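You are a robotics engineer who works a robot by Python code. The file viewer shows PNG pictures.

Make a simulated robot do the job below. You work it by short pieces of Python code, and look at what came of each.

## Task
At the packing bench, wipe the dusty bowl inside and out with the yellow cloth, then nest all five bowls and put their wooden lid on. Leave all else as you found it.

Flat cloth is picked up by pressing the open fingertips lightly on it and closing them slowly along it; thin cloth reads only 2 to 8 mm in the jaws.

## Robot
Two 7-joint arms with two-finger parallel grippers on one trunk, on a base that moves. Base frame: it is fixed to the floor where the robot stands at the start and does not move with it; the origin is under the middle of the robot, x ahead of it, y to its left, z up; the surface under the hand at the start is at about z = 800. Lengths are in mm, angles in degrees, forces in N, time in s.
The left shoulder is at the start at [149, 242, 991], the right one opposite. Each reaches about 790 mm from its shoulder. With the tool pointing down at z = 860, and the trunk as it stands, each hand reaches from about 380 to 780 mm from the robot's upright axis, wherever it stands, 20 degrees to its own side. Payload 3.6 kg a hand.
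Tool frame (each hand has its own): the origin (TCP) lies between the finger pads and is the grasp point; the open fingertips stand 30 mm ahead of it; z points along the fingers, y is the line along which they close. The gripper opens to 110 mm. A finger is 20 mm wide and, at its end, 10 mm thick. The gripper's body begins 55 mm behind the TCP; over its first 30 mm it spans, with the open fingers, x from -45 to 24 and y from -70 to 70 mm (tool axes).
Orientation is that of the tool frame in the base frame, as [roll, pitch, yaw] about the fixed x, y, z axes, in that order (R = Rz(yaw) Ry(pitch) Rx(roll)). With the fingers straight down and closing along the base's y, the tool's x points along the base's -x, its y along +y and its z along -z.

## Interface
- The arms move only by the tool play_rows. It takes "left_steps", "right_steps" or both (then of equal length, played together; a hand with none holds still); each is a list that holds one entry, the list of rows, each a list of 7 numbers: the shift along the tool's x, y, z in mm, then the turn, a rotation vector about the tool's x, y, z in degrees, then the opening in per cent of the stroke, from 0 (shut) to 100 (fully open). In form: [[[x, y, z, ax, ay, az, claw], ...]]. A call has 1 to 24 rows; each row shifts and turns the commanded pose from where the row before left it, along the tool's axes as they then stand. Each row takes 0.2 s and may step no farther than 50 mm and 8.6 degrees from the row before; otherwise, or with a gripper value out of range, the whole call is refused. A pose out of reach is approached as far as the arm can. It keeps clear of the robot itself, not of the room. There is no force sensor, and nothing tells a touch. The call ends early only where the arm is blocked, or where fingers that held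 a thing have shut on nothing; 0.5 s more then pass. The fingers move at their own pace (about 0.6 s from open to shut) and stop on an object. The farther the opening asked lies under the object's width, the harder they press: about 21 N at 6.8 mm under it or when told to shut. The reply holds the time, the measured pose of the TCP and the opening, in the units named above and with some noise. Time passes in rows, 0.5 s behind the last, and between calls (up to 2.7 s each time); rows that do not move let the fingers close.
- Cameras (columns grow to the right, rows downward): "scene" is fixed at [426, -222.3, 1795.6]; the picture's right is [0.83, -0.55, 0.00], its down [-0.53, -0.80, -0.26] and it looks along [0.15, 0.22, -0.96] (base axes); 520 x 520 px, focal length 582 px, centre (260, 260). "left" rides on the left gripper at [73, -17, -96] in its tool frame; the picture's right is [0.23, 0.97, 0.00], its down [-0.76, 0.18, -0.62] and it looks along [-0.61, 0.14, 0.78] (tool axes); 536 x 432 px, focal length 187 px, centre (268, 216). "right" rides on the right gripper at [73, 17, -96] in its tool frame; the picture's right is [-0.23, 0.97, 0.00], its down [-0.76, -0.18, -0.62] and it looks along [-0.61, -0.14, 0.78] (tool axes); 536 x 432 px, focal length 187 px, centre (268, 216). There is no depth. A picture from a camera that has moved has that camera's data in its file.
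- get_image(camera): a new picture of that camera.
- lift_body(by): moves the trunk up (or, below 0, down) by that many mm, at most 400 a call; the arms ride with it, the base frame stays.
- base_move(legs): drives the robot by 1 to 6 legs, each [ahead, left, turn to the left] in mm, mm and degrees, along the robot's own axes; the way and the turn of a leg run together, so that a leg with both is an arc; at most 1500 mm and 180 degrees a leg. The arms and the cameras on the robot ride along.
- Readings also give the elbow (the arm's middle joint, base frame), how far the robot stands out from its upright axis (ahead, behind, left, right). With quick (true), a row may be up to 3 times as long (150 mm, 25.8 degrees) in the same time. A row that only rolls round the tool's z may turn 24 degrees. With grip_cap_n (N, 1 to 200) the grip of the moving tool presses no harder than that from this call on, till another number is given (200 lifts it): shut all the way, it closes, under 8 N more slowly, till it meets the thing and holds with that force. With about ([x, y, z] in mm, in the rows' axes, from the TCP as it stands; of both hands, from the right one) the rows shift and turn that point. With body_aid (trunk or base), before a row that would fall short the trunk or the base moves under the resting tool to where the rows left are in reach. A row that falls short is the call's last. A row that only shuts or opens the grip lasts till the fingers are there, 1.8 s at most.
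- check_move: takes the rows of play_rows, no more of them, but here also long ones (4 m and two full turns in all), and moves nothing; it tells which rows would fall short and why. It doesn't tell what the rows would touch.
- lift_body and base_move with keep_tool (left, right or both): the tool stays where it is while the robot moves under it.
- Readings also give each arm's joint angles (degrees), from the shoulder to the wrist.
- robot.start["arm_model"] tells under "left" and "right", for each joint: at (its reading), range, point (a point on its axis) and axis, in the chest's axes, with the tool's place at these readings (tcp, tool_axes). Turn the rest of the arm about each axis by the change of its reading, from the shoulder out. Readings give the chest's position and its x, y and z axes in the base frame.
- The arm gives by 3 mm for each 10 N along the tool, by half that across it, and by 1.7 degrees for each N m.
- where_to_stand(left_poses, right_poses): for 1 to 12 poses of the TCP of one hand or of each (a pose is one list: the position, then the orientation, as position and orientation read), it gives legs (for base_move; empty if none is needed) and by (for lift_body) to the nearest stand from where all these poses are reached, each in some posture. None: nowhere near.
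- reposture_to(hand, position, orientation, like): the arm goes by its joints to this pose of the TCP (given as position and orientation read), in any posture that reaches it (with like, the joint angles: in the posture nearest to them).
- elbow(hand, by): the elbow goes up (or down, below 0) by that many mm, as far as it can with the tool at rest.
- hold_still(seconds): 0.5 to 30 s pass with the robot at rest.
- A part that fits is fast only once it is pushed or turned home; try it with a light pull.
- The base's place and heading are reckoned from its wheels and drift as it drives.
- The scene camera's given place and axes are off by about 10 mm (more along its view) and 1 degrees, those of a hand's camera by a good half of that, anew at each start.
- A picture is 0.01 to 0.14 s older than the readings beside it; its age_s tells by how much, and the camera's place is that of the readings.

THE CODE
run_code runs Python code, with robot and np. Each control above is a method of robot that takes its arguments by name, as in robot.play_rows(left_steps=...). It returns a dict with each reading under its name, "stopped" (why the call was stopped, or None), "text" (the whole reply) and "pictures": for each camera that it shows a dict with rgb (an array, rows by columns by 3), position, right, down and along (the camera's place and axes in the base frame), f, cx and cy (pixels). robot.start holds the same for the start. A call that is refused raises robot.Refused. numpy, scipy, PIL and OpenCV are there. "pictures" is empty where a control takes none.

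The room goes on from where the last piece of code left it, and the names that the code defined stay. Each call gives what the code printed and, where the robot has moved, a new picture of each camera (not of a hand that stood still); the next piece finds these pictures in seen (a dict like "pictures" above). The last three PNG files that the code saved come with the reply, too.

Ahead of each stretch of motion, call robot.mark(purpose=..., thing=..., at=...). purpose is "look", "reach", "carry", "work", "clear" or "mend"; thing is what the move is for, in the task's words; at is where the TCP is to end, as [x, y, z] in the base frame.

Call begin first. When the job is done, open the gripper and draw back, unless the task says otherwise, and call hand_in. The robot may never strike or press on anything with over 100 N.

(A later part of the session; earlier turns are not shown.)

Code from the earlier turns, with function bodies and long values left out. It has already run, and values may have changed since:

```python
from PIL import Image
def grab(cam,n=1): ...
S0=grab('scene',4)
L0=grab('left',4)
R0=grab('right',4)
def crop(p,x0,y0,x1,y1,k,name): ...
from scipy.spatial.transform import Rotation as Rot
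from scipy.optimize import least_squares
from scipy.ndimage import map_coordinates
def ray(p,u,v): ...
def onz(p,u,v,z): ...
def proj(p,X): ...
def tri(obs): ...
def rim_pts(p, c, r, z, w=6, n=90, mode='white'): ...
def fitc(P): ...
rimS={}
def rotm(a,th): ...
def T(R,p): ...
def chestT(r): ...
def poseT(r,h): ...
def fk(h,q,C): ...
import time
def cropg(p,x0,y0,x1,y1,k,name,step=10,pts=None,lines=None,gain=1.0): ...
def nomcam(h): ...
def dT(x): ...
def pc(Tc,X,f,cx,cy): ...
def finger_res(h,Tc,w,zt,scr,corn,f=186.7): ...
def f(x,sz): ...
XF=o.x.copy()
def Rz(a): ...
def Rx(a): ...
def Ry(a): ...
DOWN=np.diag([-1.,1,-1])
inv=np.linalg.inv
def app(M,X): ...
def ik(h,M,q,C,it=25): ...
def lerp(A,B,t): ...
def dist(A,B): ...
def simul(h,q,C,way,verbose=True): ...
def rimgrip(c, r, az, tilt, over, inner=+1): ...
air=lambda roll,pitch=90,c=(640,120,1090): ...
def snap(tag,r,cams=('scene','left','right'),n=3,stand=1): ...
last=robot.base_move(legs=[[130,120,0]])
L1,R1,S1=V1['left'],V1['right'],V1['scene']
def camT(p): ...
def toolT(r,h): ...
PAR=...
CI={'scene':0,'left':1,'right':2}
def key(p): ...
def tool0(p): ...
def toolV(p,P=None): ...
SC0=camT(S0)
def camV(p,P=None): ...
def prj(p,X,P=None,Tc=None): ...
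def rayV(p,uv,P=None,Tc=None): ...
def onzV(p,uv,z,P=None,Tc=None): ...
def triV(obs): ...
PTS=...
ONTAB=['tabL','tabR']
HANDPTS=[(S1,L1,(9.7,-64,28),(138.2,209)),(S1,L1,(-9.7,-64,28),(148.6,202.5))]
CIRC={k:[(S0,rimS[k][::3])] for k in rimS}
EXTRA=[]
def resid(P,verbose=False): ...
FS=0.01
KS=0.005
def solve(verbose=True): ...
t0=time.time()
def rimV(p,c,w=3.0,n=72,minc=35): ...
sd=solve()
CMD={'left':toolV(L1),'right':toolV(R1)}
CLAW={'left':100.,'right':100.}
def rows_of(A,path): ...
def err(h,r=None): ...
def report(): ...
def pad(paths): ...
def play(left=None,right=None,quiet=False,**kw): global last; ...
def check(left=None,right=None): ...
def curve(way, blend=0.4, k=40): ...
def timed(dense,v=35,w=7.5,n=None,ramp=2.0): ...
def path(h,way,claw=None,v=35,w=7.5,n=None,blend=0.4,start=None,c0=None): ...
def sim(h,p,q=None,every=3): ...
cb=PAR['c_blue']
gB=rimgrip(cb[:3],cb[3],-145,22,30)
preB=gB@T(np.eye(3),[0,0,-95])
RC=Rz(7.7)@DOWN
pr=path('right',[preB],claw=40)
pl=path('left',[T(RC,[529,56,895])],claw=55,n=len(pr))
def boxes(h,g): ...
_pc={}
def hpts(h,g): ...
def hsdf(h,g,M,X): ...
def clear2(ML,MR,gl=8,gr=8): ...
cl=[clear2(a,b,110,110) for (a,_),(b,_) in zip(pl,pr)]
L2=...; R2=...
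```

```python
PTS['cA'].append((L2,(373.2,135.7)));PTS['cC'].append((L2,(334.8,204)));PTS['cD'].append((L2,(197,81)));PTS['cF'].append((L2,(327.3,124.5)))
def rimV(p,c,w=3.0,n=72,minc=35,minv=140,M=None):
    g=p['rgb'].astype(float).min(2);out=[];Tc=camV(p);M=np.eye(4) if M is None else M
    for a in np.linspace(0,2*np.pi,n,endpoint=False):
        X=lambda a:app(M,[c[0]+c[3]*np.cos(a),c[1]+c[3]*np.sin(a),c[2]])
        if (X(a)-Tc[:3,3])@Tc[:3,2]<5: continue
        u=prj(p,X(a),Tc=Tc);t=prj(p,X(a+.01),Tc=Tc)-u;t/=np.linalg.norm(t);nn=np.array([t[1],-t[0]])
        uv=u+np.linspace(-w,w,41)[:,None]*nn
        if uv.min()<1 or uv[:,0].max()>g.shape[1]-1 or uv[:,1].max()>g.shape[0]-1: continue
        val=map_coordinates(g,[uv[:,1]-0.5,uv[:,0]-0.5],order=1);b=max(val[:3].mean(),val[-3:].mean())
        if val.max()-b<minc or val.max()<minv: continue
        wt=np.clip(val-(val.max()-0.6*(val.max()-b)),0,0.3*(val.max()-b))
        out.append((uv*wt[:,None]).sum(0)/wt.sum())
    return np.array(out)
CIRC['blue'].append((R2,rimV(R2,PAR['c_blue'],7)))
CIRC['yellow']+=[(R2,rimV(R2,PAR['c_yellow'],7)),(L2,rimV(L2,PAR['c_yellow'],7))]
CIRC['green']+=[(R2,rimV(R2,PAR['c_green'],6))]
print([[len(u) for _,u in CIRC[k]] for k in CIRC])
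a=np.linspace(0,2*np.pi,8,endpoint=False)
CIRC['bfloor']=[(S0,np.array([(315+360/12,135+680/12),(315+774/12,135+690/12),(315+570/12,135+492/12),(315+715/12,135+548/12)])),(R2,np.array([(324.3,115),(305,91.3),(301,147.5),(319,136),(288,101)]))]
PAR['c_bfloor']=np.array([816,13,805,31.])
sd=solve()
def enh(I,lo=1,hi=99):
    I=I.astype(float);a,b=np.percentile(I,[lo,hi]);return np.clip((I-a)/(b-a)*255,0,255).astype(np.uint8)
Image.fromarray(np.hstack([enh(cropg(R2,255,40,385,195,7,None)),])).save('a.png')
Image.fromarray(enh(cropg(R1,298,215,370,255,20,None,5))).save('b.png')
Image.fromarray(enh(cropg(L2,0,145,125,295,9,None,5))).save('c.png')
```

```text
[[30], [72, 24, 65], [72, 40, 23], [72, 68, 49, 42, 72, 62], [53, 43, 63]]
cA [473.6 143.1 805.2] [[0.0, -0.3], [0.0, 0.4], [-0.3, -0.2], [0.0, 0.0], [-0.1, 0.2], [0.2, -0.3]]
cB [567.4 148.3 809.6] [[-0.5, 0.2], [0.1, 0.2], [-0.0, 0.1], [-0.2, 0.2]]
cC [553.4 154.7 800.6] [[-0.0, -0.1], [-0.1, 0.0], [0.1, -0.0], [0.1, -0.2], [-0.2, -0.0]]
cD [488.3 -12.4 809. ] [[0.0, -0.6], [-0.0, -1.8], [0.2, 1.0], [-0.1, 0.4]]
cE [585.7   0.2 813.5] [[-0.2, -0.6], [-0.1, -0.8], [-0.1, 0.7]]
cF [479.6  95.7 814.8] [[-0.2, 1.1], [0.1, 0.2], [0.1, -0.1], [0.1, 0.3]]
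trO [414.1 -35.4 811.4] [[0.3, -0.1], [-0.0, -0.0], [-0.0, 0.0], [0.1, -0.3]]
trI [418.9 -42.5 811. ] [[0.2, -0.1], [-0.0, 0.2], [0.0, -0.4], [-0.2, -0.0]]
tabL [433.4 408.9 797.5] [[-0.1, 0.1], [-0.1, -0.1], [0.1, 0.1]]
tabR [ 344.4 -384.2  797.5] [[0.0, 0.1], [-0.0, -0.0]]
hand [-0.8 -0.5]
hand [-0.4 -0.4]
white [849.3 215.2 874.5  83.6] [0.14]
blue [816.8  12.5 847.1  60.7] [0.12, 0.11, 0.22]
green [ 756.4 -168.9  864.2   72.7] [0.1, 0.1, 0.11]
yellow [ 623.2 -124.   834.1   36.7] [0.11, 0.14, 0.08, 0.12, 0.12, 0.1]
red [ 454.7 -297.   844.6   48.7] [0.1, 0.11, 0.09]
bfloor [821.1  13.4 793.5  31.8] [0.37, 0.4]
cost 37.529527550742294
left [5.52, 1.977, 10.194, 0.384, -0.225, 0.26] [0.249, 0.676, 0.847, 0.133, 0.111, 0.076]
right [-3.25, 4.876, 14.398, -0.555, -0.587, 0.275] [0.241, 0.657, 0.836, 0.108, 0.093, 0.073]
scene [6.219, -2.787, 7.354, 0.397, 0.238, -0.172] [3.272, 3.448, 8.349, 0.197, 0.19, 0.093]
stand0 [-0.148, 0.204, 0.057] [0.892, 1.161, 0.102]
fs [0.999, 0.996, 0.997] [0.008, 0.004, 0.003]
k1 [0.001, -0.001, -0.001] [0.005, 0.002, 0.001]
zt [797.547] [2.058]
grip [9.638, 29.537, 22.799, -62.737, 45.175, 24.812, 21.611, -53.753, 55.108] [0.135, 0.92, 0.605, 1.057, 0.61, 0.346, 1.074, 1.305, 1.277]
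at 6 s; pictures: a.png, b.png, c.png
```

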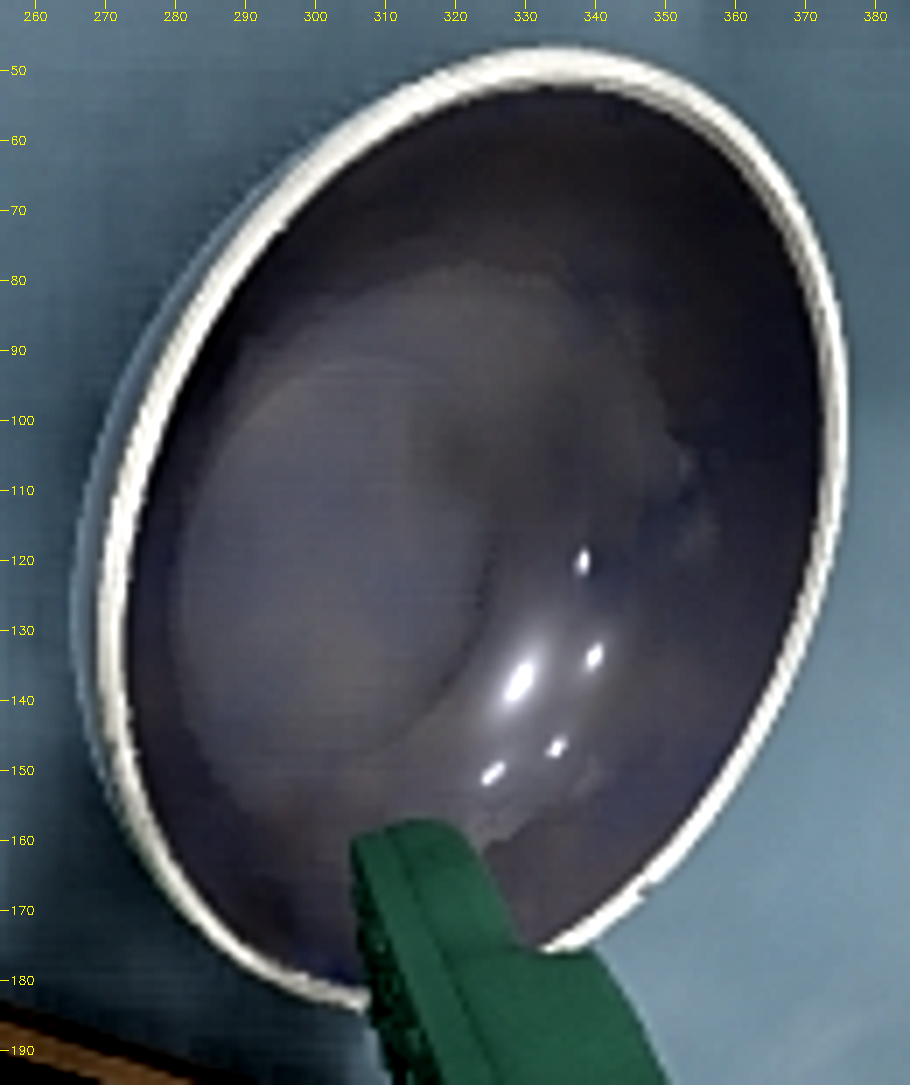

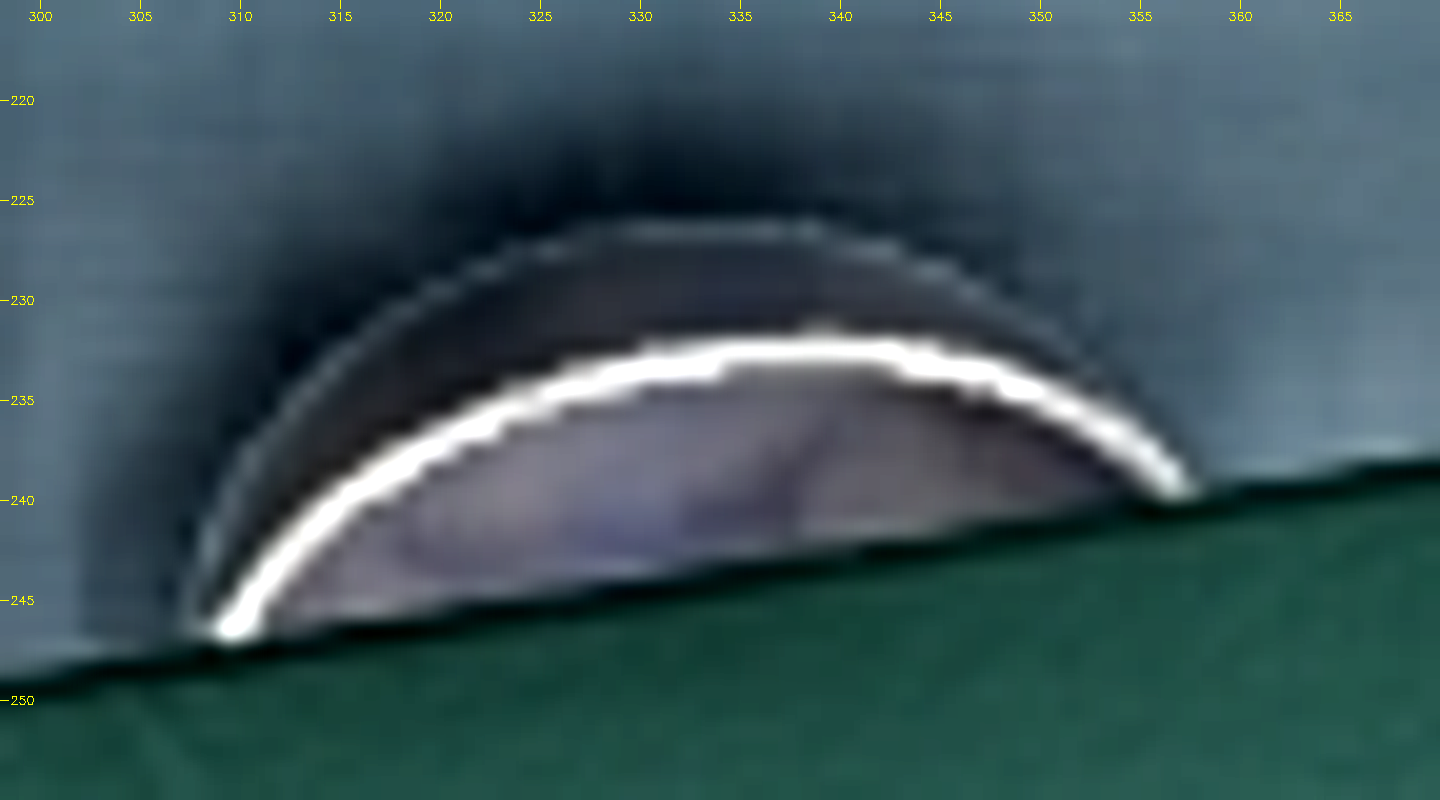

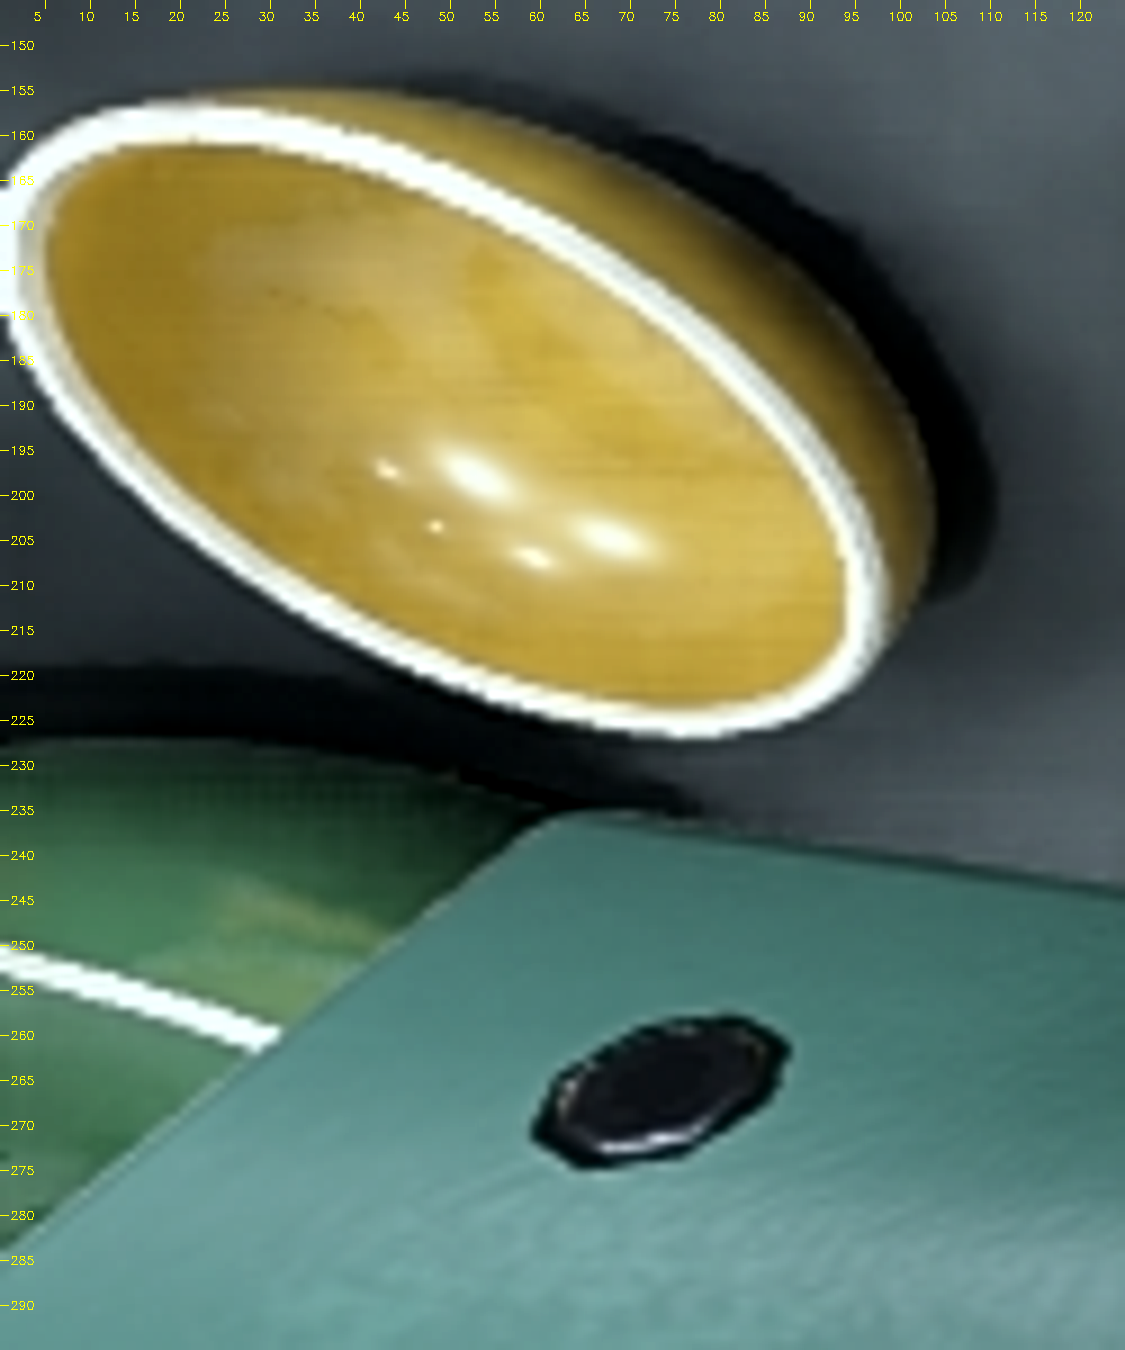

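```python
ob=CIRC.pop('bfloor');PAR.pop('c_bfloor');sd=solve(False);cb=PAR['c_blue'];print(cb,PAR['zt'])
for z in (798,801,804,807,810):
    print(z,[np.linalg.norm(onzV(p,uv,z)[:,:2]-cb[:2],axis=1) for p,uv in ob])
SIL={'blue':[(R1,[(307.5,244),(310,238.5),(314,233.3),(320,229),(326,226.6),(333,225.7),(340,226.3),(346,228.5),(352,232.5)]),(R2,[(265,125),(267,105),(275,85),(287,68),(266,142)])],
'yellow':[(L2,[(35,154.8),(55,157),(75,164),(90,175.5),(100,189),(104,203),(101.5,213)])],
'green':[(L2,[(2,227.3),(18,226.8),(35,228.5),(55,234)]),(R1,[(255,220.3),(240,224),(230,232),(270,224),(280,232)]),(R2,[(170,245),(185,227),(204,215.5),(250,211.8),(268,218)])]}
for k,obs in SIL.items():
    c=PAR['c_'+k];ds=np.arange(0,c[2]-799,4.);best=np.full(len(ds),1e9)
    for p,uvs in obs:
        for uv in uvs:
            rr=np.array([np.linalg.norm(onzV(p,np.array(uv),c[2]-d)[:2]-c[:2]) for d in ds]);best=np.minimum(best,rr)
    print(k,c,'\n',ds,'\n',best)
```

```text
[816.9  12.4 847.   60.7] [797.5]
798 [array([30.1, 33.2, 34.1, 35.4]), array([31.7, 30.9, 31.1, 33.2, 30. ])]
801 [array([30.5, 32.5, 32.7, 34.1]), array([29.6, 30.9, 30.2, 31.1, 31.1])]
804 [array([31. , 31.9, 31.3, 32.7]), array([27.6, 31.1, 29.4, 29. , 32.3])]
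807 [array([31.5, 31.3, 30. , 31.3]), array([25.6, 31.3, 28.8, 26.9, 33.4])]
810 [array([32. , 30.7, 28.6, 30. ]), array([23.6, 31.6, 28.2, 24.9, 34.6])]
blue [816.9  12.4 847.   60.7] 
 [ 0.  4.  8. 12. 16. 20. 24. 28. 32. 36. 40. 44. 48.] 
 [66.2 65.  63.7 62.1 60.7 59.3 57.1 54.8 52.2 48.9 45.1 41.3 37.4]
yellow [ 623.3 -124.   834.2   36.7] 
 [ 0.  4.  8. 12. 16. 20. 24. 28. 32.] 
 [41.5 39.3 37.3 35.6 33.9 29.9 26.  21.4 16.8]
green [ 756.4 -168.9  864.2   72.7] 
 [ 0.  4.  8. 12. 16. 20. 24. 28. 32. 36. 40. 44. 48. 52. 56. 60. 64.] 
 [78.  76.4 74.9 73.5 72.3 71.1 70.  68.3 66.2 63.7 60.9 57.4 50.7 44.1 37.9 32.2 27.3]
at 6 s; pictures: none, as the robot has not moved
```

```python
gB=rimgrip([cb[0],cb[1],cb[2]+0.5],62,-145,19,33)
pr=path('right',[gB],v=22)
pl=path('left',[T(RC,[530,54,836])],n=len(pr),v=15)
print(min(clear2(a,b,60,44) for (a,_),(b,_) in zip(pl,pr)))
robot.mark(purpose='reach',thing='the yellow cloth (left hand) and the dusty bowl (right hand)',at=[530,54,836])
play(pl,pr)
V=snap('down',last);L3,R3,S3=V['left'],V['right'],V['scene']
cropg(L3,100,60,440,290,4.5,'a.png');cropg(R3,180,10,500,290,4.5,'b.png')
```

```text
(np.float64(46.5), 'ball', 'cam')
left [529.4  55.1 836.4] open 60.0 err [-1.1  0.6  0.5] [-0.2  0.2 -0.3] q [ 136.   -1. -104.  109.  134.  -83.  134.] elb [ 563.  328. 1117.]
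right [766.2 -21.  844. ] open 43.6 err [-0.8  1.  -0.4] [-0.1  0.2 -0.2] q [ 106.   37.  -77.   96. -132.  100.  -97.] elb [ 546. -286.  976.]
t 7.8 chest [259.1, 118.8, 998.0] stopped None
at 8 s; pictures: scene, right, left, a.png, b.png
```

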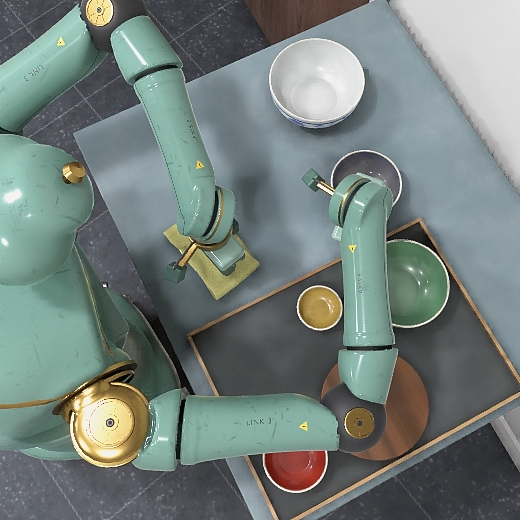

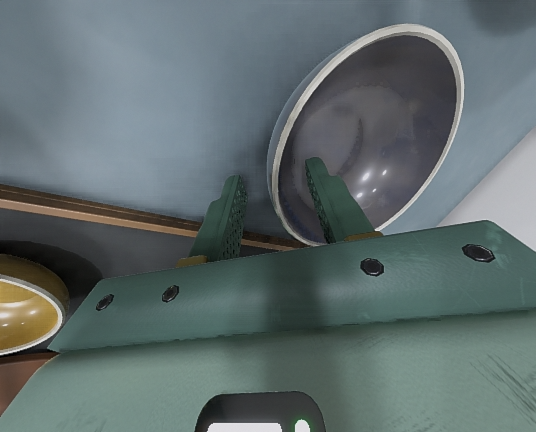

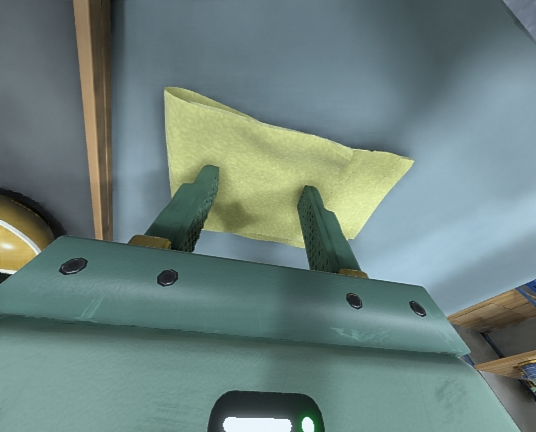

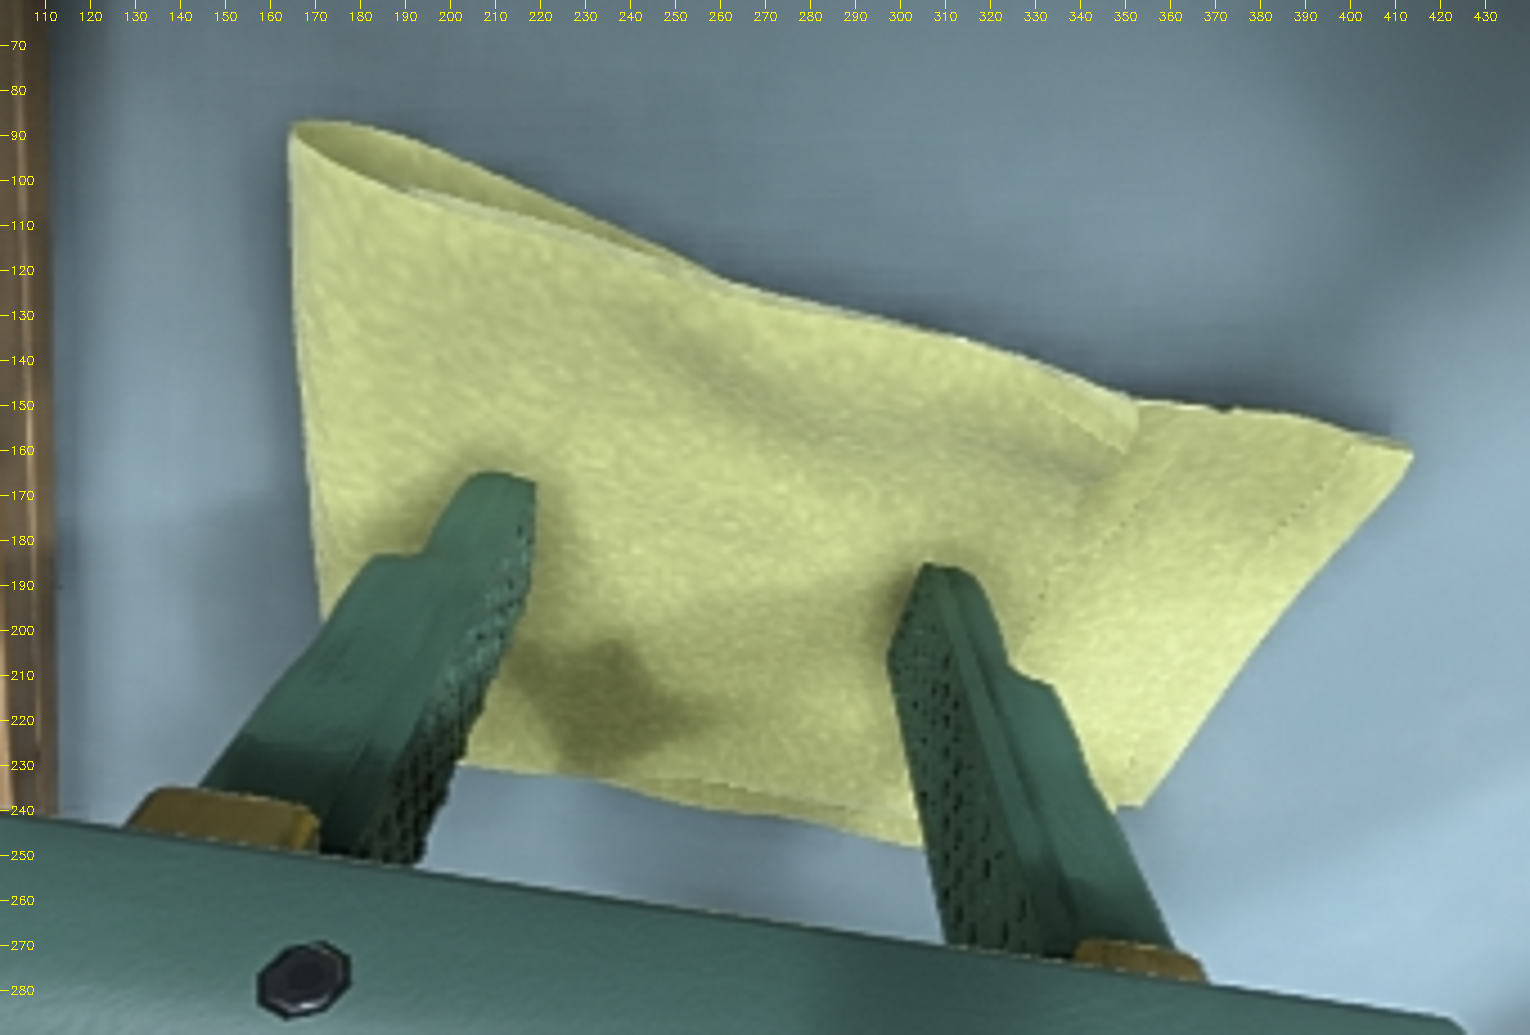

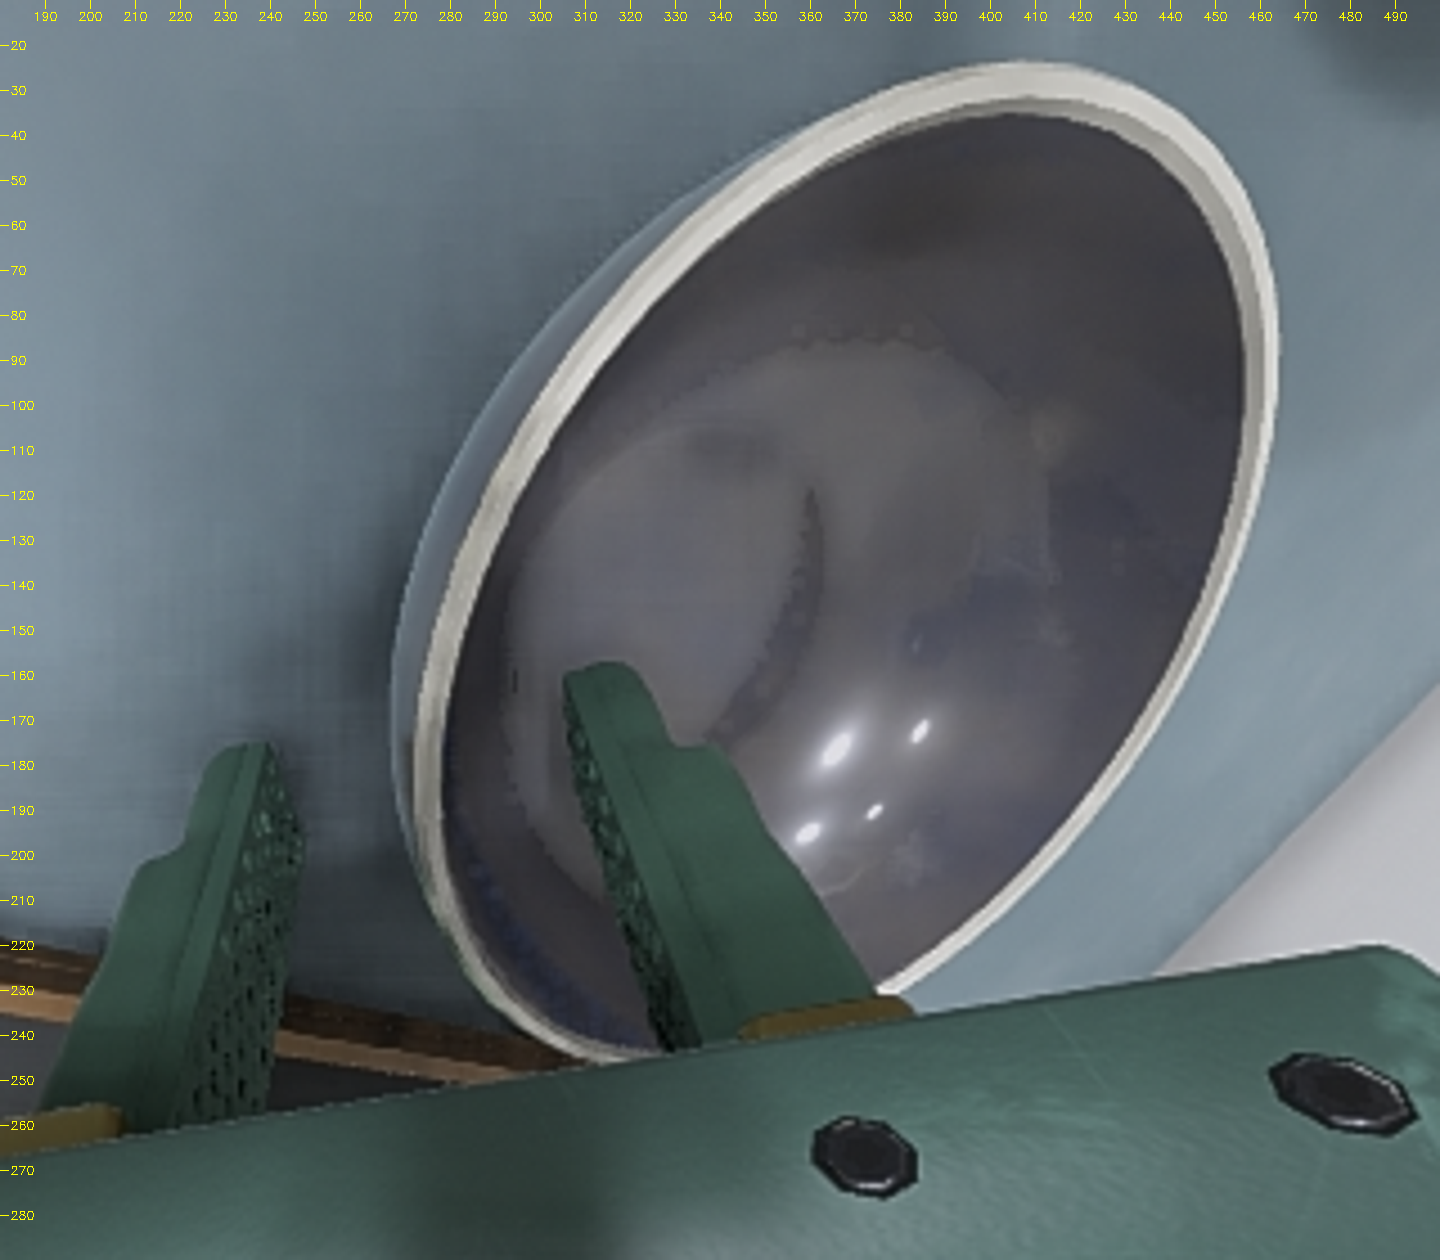

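```python
PTS['cA'].append((L3,(414.5,160.3)));PTS['cC'].append((L3,(354,239)))
CIRC['blue'].append((R3,rimV(R3,PAR['c_blue'],10)))
sd=solve(False);cb=PAR['c_blue'];print(cb,PAR['zt'],sd['zt'],PAR['p_cC'],PAR['p_cA'])
A=CMD['left']
robot.mark(purpose='reach',thing='the yellow cloth (left hand) and the dusty bowl (right hand)',at=[530,54,830])
pl=[(T(RC,[530,54,z]),55) for z in (834,832,830.5,830,830,830,830)]
pr=[(CMD['right'],c) for c in (30,20,13,6,0,0,0)]
play(pl,pr)
V=snap('press',last);L4,R4,S4=V['left'],V['right'],V['scene']
print(tool0(L3)[:3,3],tool0(L4)[:3,3])
cropg(L4,100,60,440,290,4.5,'a.png');cropg(R4,180,10,500,290,4.5,'b.png')
```

```text
[816.6  12.3 846.9  60.6] [797.3] [2.] [553.7 154.6 800.2] [474.1 143.  804.6]
left [529.2  54.  833.1] open 60.0 err [-1.1  0.5  3.5] [-0.2  0.  -0.3] q [ 136.   -1. -104.  109.  134.  -82.  134.] elb [ 563.  328. 1114.]
right [766.  -23.1 846.4] open 5.9 err [-1.  0.  2.] [ 0.1 -0.4 -0.1] q [ 106.   37.  -77.   97. -132.  100.  -97.] elb [ 546. -286.  976.]
t 9.9 chest [258.8, 121.0, 999.2] stopped None
[529.4  53.7 836.4] [528.6  53.8 833.6]
at 10 s; pictures: scene, right, left, a.png, b.png
```

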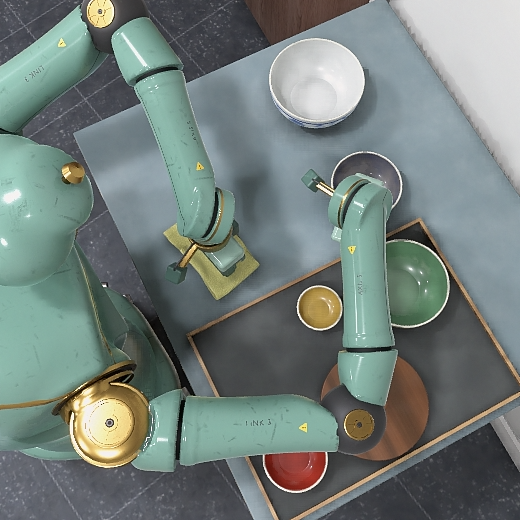

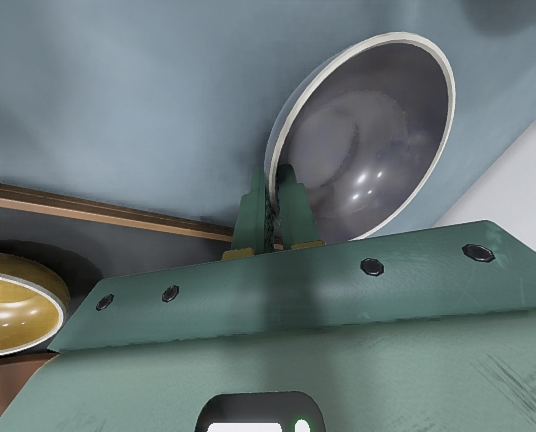

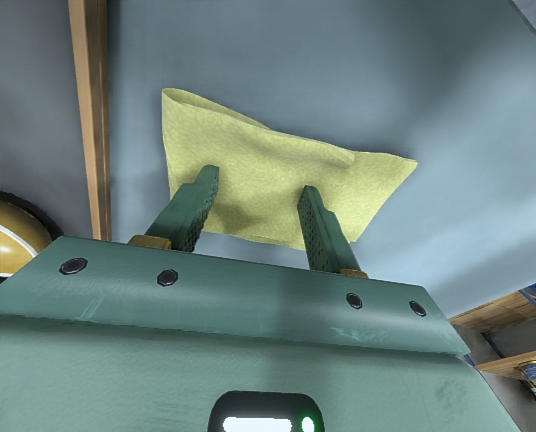

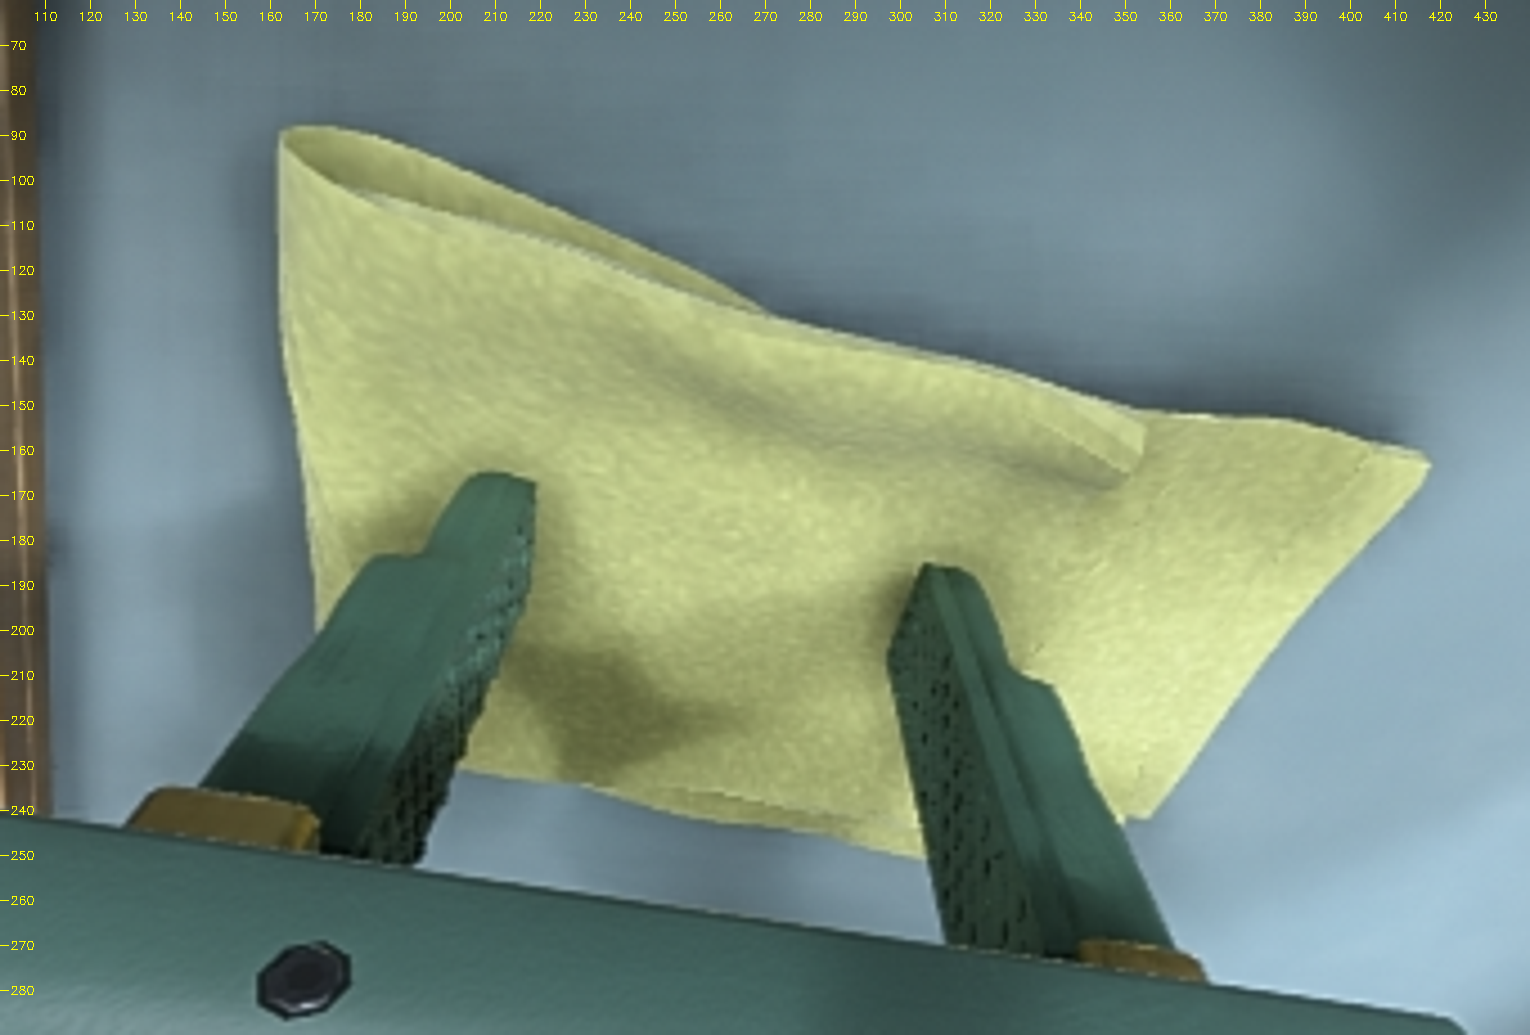

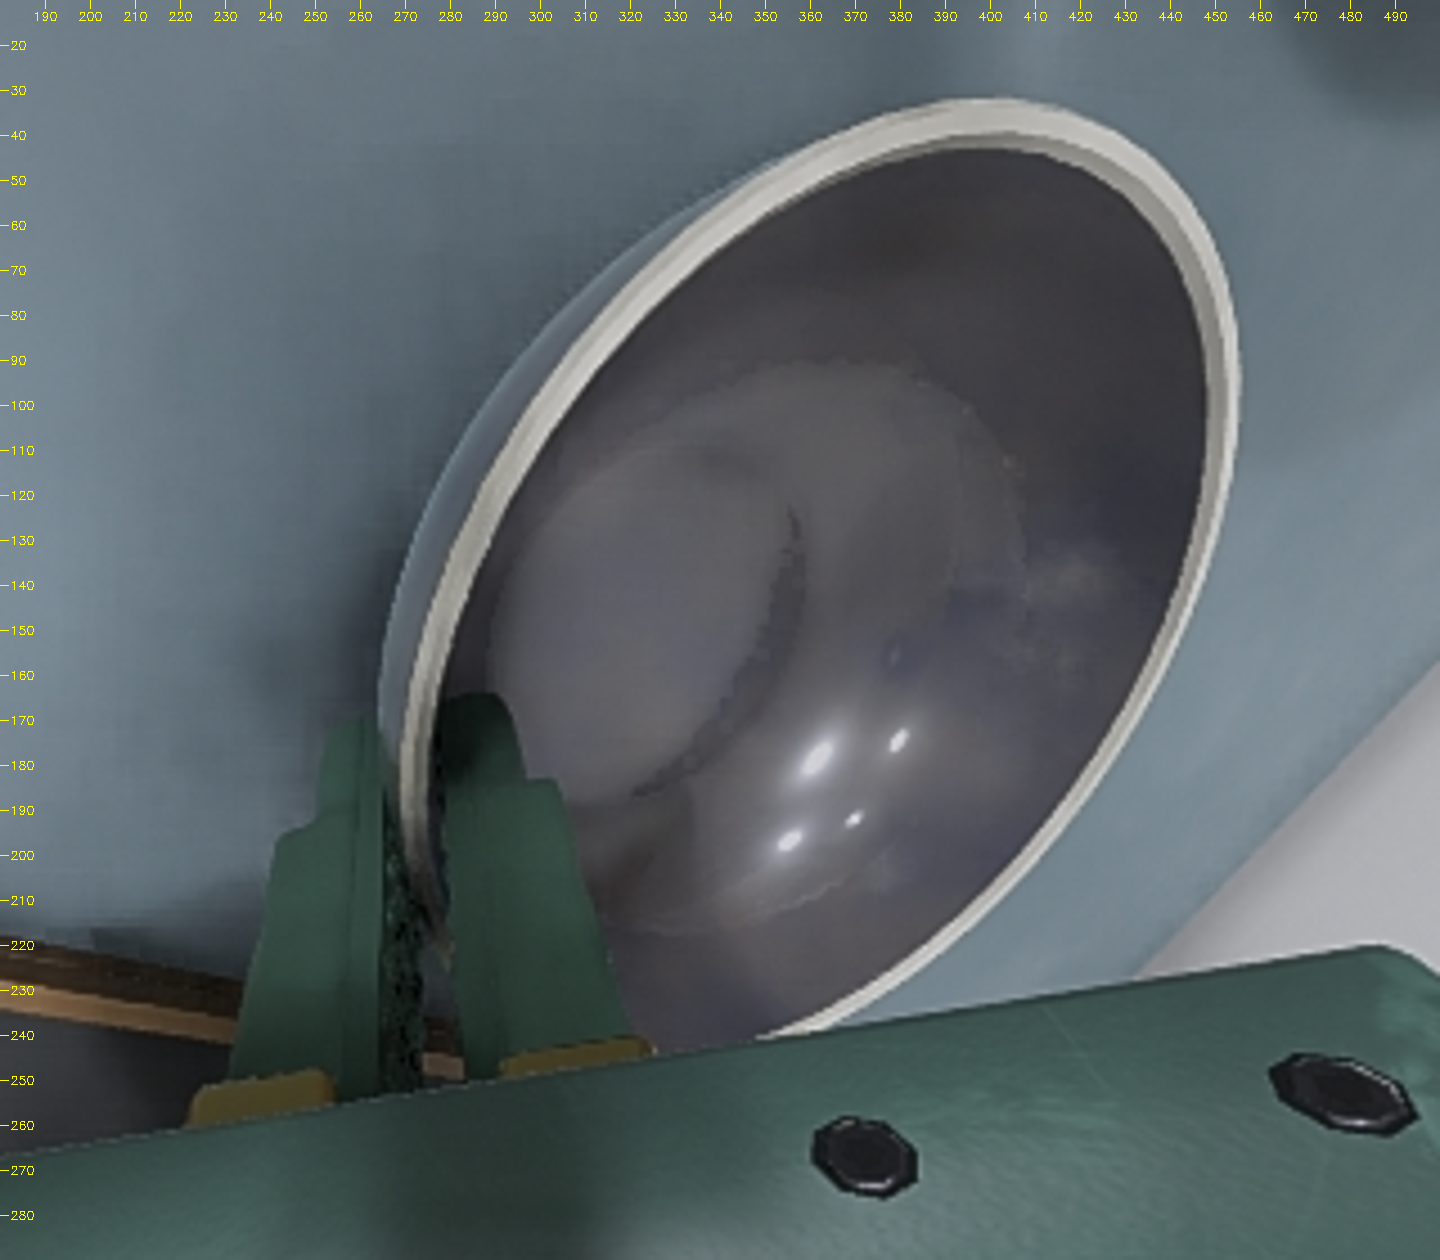

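```python
robot.mark(purpose='reach',thing='the yellow cloth',at=[530,54,831])
pl=[(T(RC,[530,54,831]),c) for c in (51,47,43,39,35,31,27,23,19,15,11,5,0,0)]
play(pl)
V=snap('pinch',last);L5,R5,S5=V['left'],V['right'],V['scene']
cropg(L5,100,60,440,290,4.5,'a.png');cropg(S5,140,180,290,320,8,'b.png')
```

```text
left [528.1  54.  834.4] open 7.3 err [-1.9  0.6  3.6] [-0.2  0.2  0.1] q [ 136.   -1. -104.  109.  134.  -82.  134.] elb [ 559.  330. 1116.]
right [766.  -23.3 846.4] open 5.9 err [-1.1 -0.1  2. ] [ 0.2 -0.3 -0.1] q [ 106.   37.  -77.   97. -132.  100.  -97.] elb [ 546. -286.  976.]
t 19.5 chest [258.8, 121.0, 999.2] stopped None
at 20 s; pictures: scene, left, a.png, b.png
```

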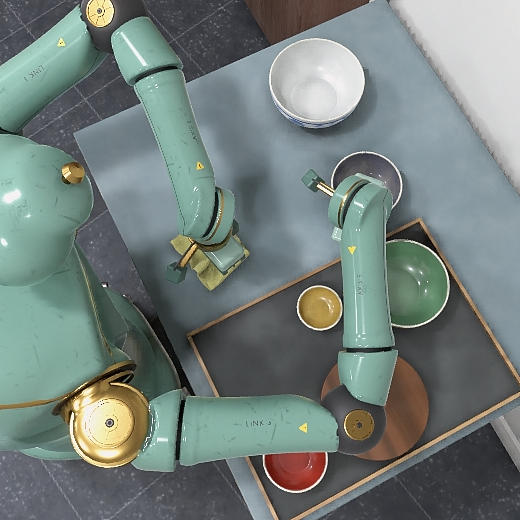

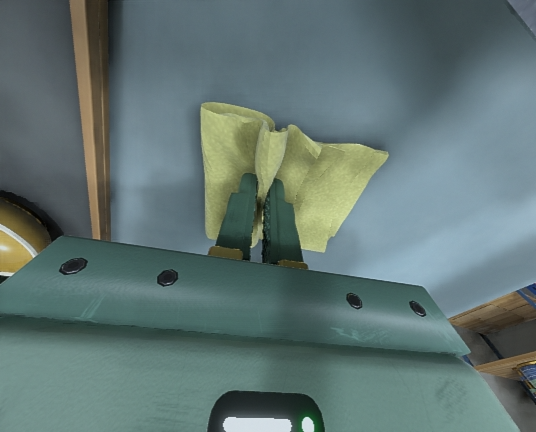

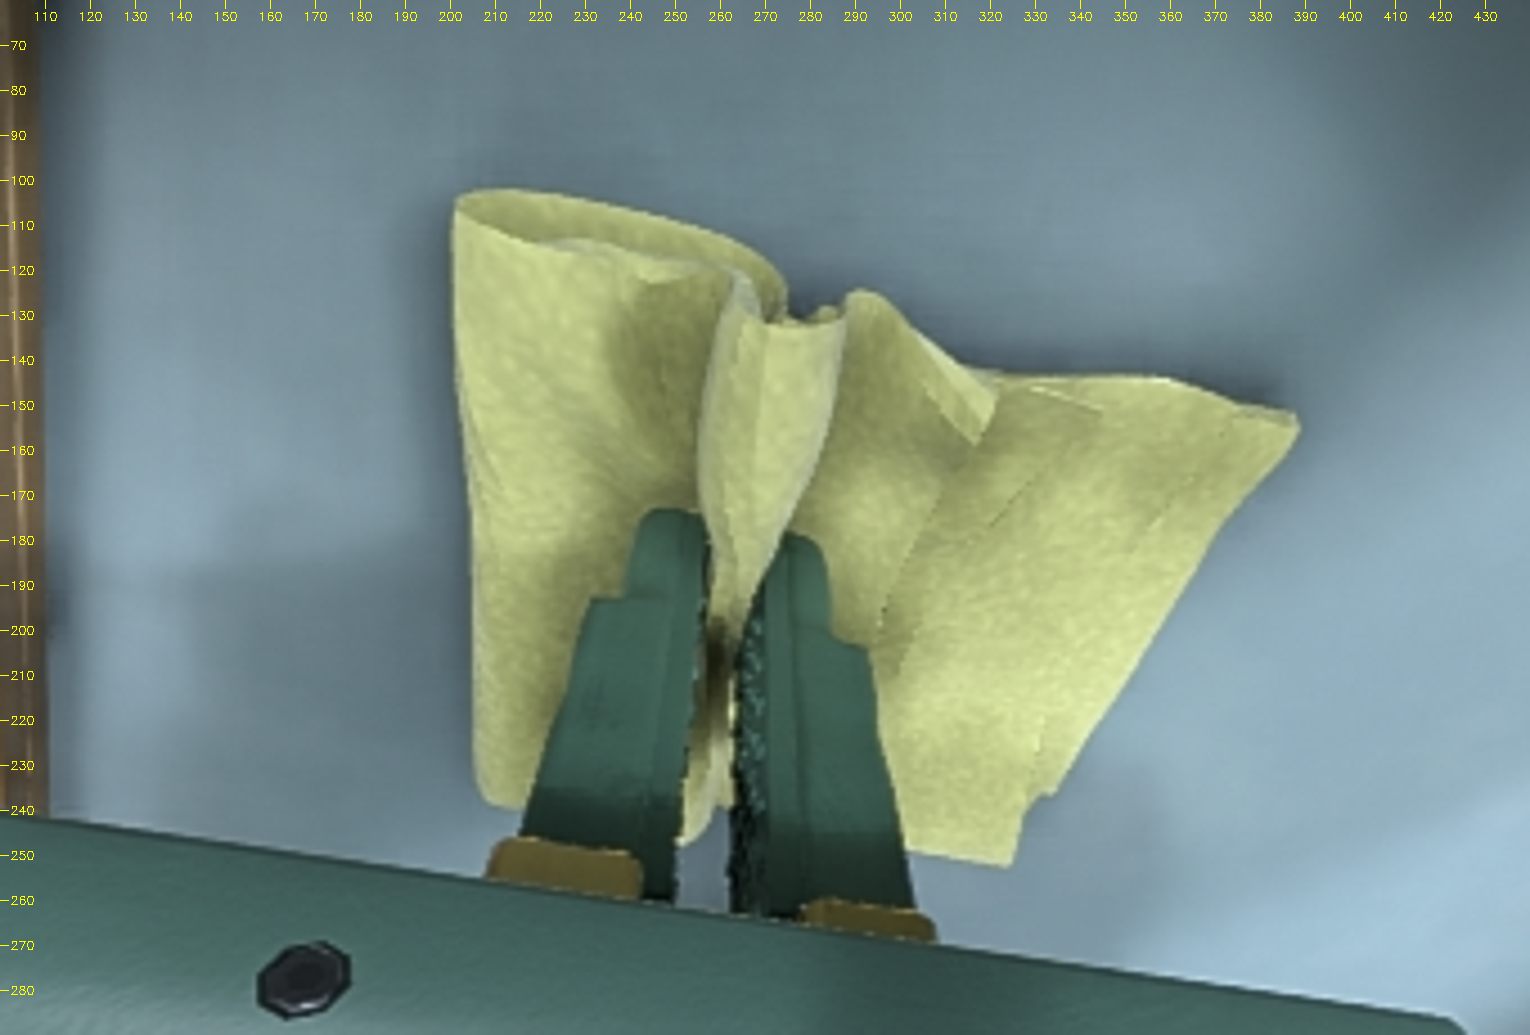

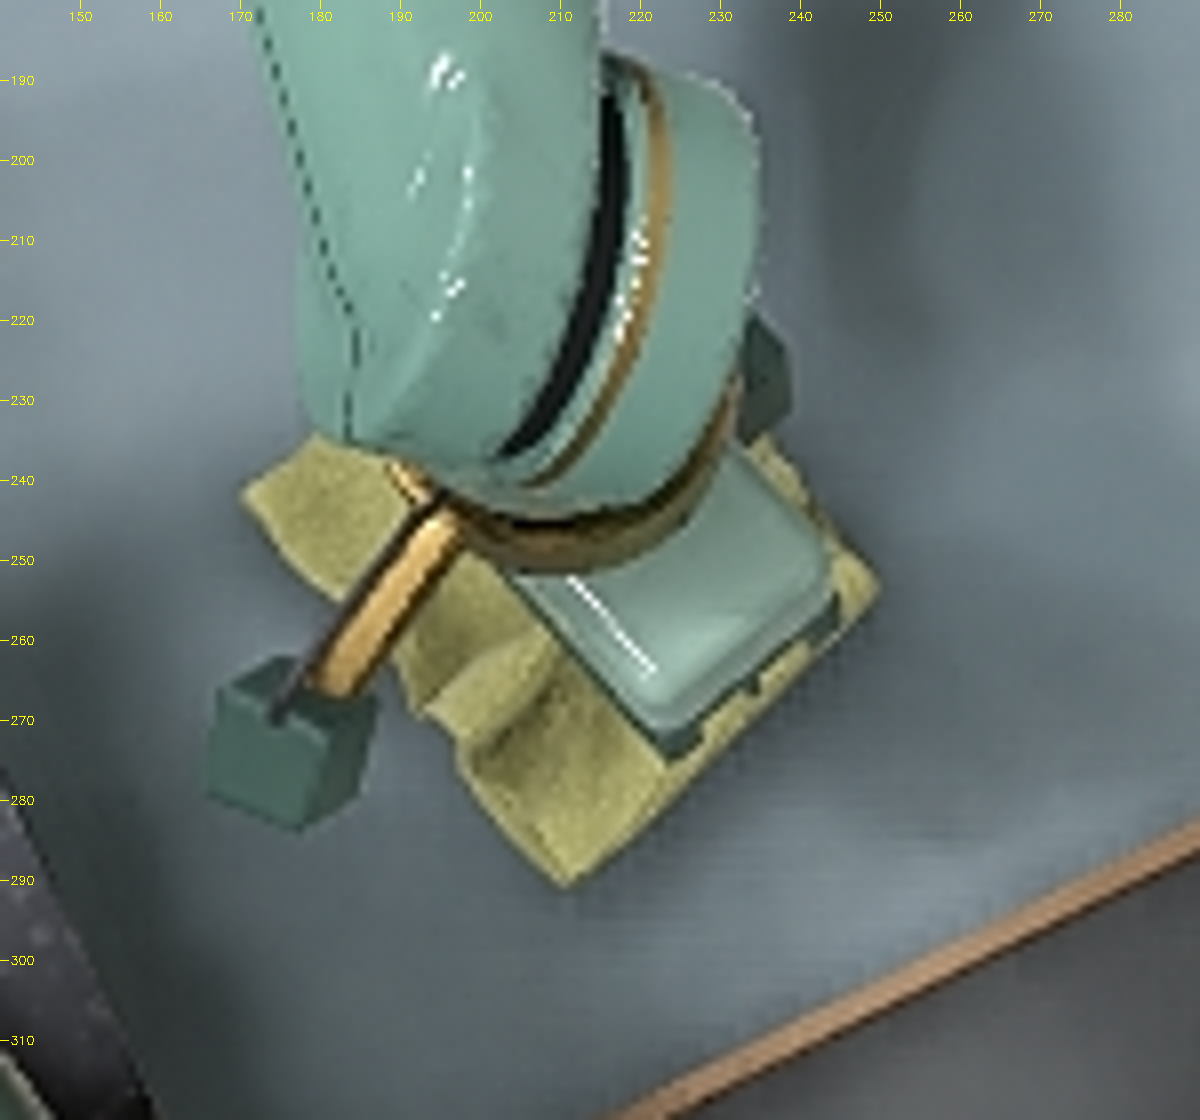

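```python
def rim_fit(p,B,r,ws=(16,10,9),minv=120,verbose=True,others=()):
    # B: first guess of the bowl's frame (origin: rim centre, z out of the bowl), in base axes
    a=np.linspace(0,2*np.pi,720,endpoint=False);X0=np.c_[r*np.cos(a),r*np.sin(a),0*a]
    for w in ws:
        obs=[(p,rimV(p,[0,0,0,r],w,90,30,minv,M=B),camV(p))]+[(q,rimV(q,[0,0,0,r],3.5 if q['cam']=='scene' else 7,90,30,minv,M=B),camV(q)) for q in others]
        obs=[o for o in obs if len(o[1])>5]
        def f(x):
            out=[]
            for q,uv,Tc in obs:
                U=prj(q,app(B@dT(np.r_[x,0]),X0),Tc=Tc);i=((uv[:,None]-U[None])**2).sum(-1).argmin(1)
                t=U[(i+1)%720]-U[i-1];t/=np.linalg.norm(t,axis=1)[:,None];e=uv-U[i];out.append(e[:,0]*t[:,1]-e[:,1]*t[:,0])
            return np.r_[np.concatenate(out),x*0.02]
        o=least_squares(f,np.zeros(5),loss='cauchy',f_scale=max(0.5,w/10));B=B@dT(np.r_[o.x,0])
    if verbose: print('rim',[len(u) for _,u,_ in obs],'med',np.median(np.abs(o.fun)).round(2),'centre',B[:3,3],'axis',np.round(B[:3,2],3).tolist())
    return B
B3=rim_fit(R3,T(Rz(-145),cb[:3]),60.6)
B4=rim_fit(R4,B3,60.6,ws=(20,14,10,9))
HB=inv(toolV(R4))@B4;print(np.round(inv(HB),3).tolist())
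ob=[(R3,np.array([(363,137),(360,118),(357,160),(343,176),(335,103.5),(293,150),(310,113)]))]
for z in (801,803,805,807): print(z,[np.linalg.norm(onzV(p,uv,z)[:,:2]-cb[:2],axis=1) for p,uv in ob])
```

```text
rim [76] med 0.25 centre [816.8  12.4 846.6] axis [-0.004, -0.005, 1.0]
rim [66] med 0.23 centre [816.    9.8 846.5] axis [-0.008, -0.009, 1.0]
[[-0.002, -0.947, -0.321, 59.433], [-1.0, 0.0, 0.004, -2.005], [-0.004, 0.321, -0.947, 0.151], [0.0, 0.0, 0.0, 1.0]]
801 [array([32.4, 32. , 33.9, 32.7, 31.1, 30. , 32.2])]
803 [array([30.7, 30.9, 31.8, 30.8, 31.3, 31. , 33.1])]
805 [array([29. , 29.8, 29.8, 29. , 31.6, 32. , 33.9])]
807 [array([27.3, 28.9, 27.7, 27.1, 31.9, 33. , 34.8])]
at 20 s; pictures: none, as the robot has not moved
```

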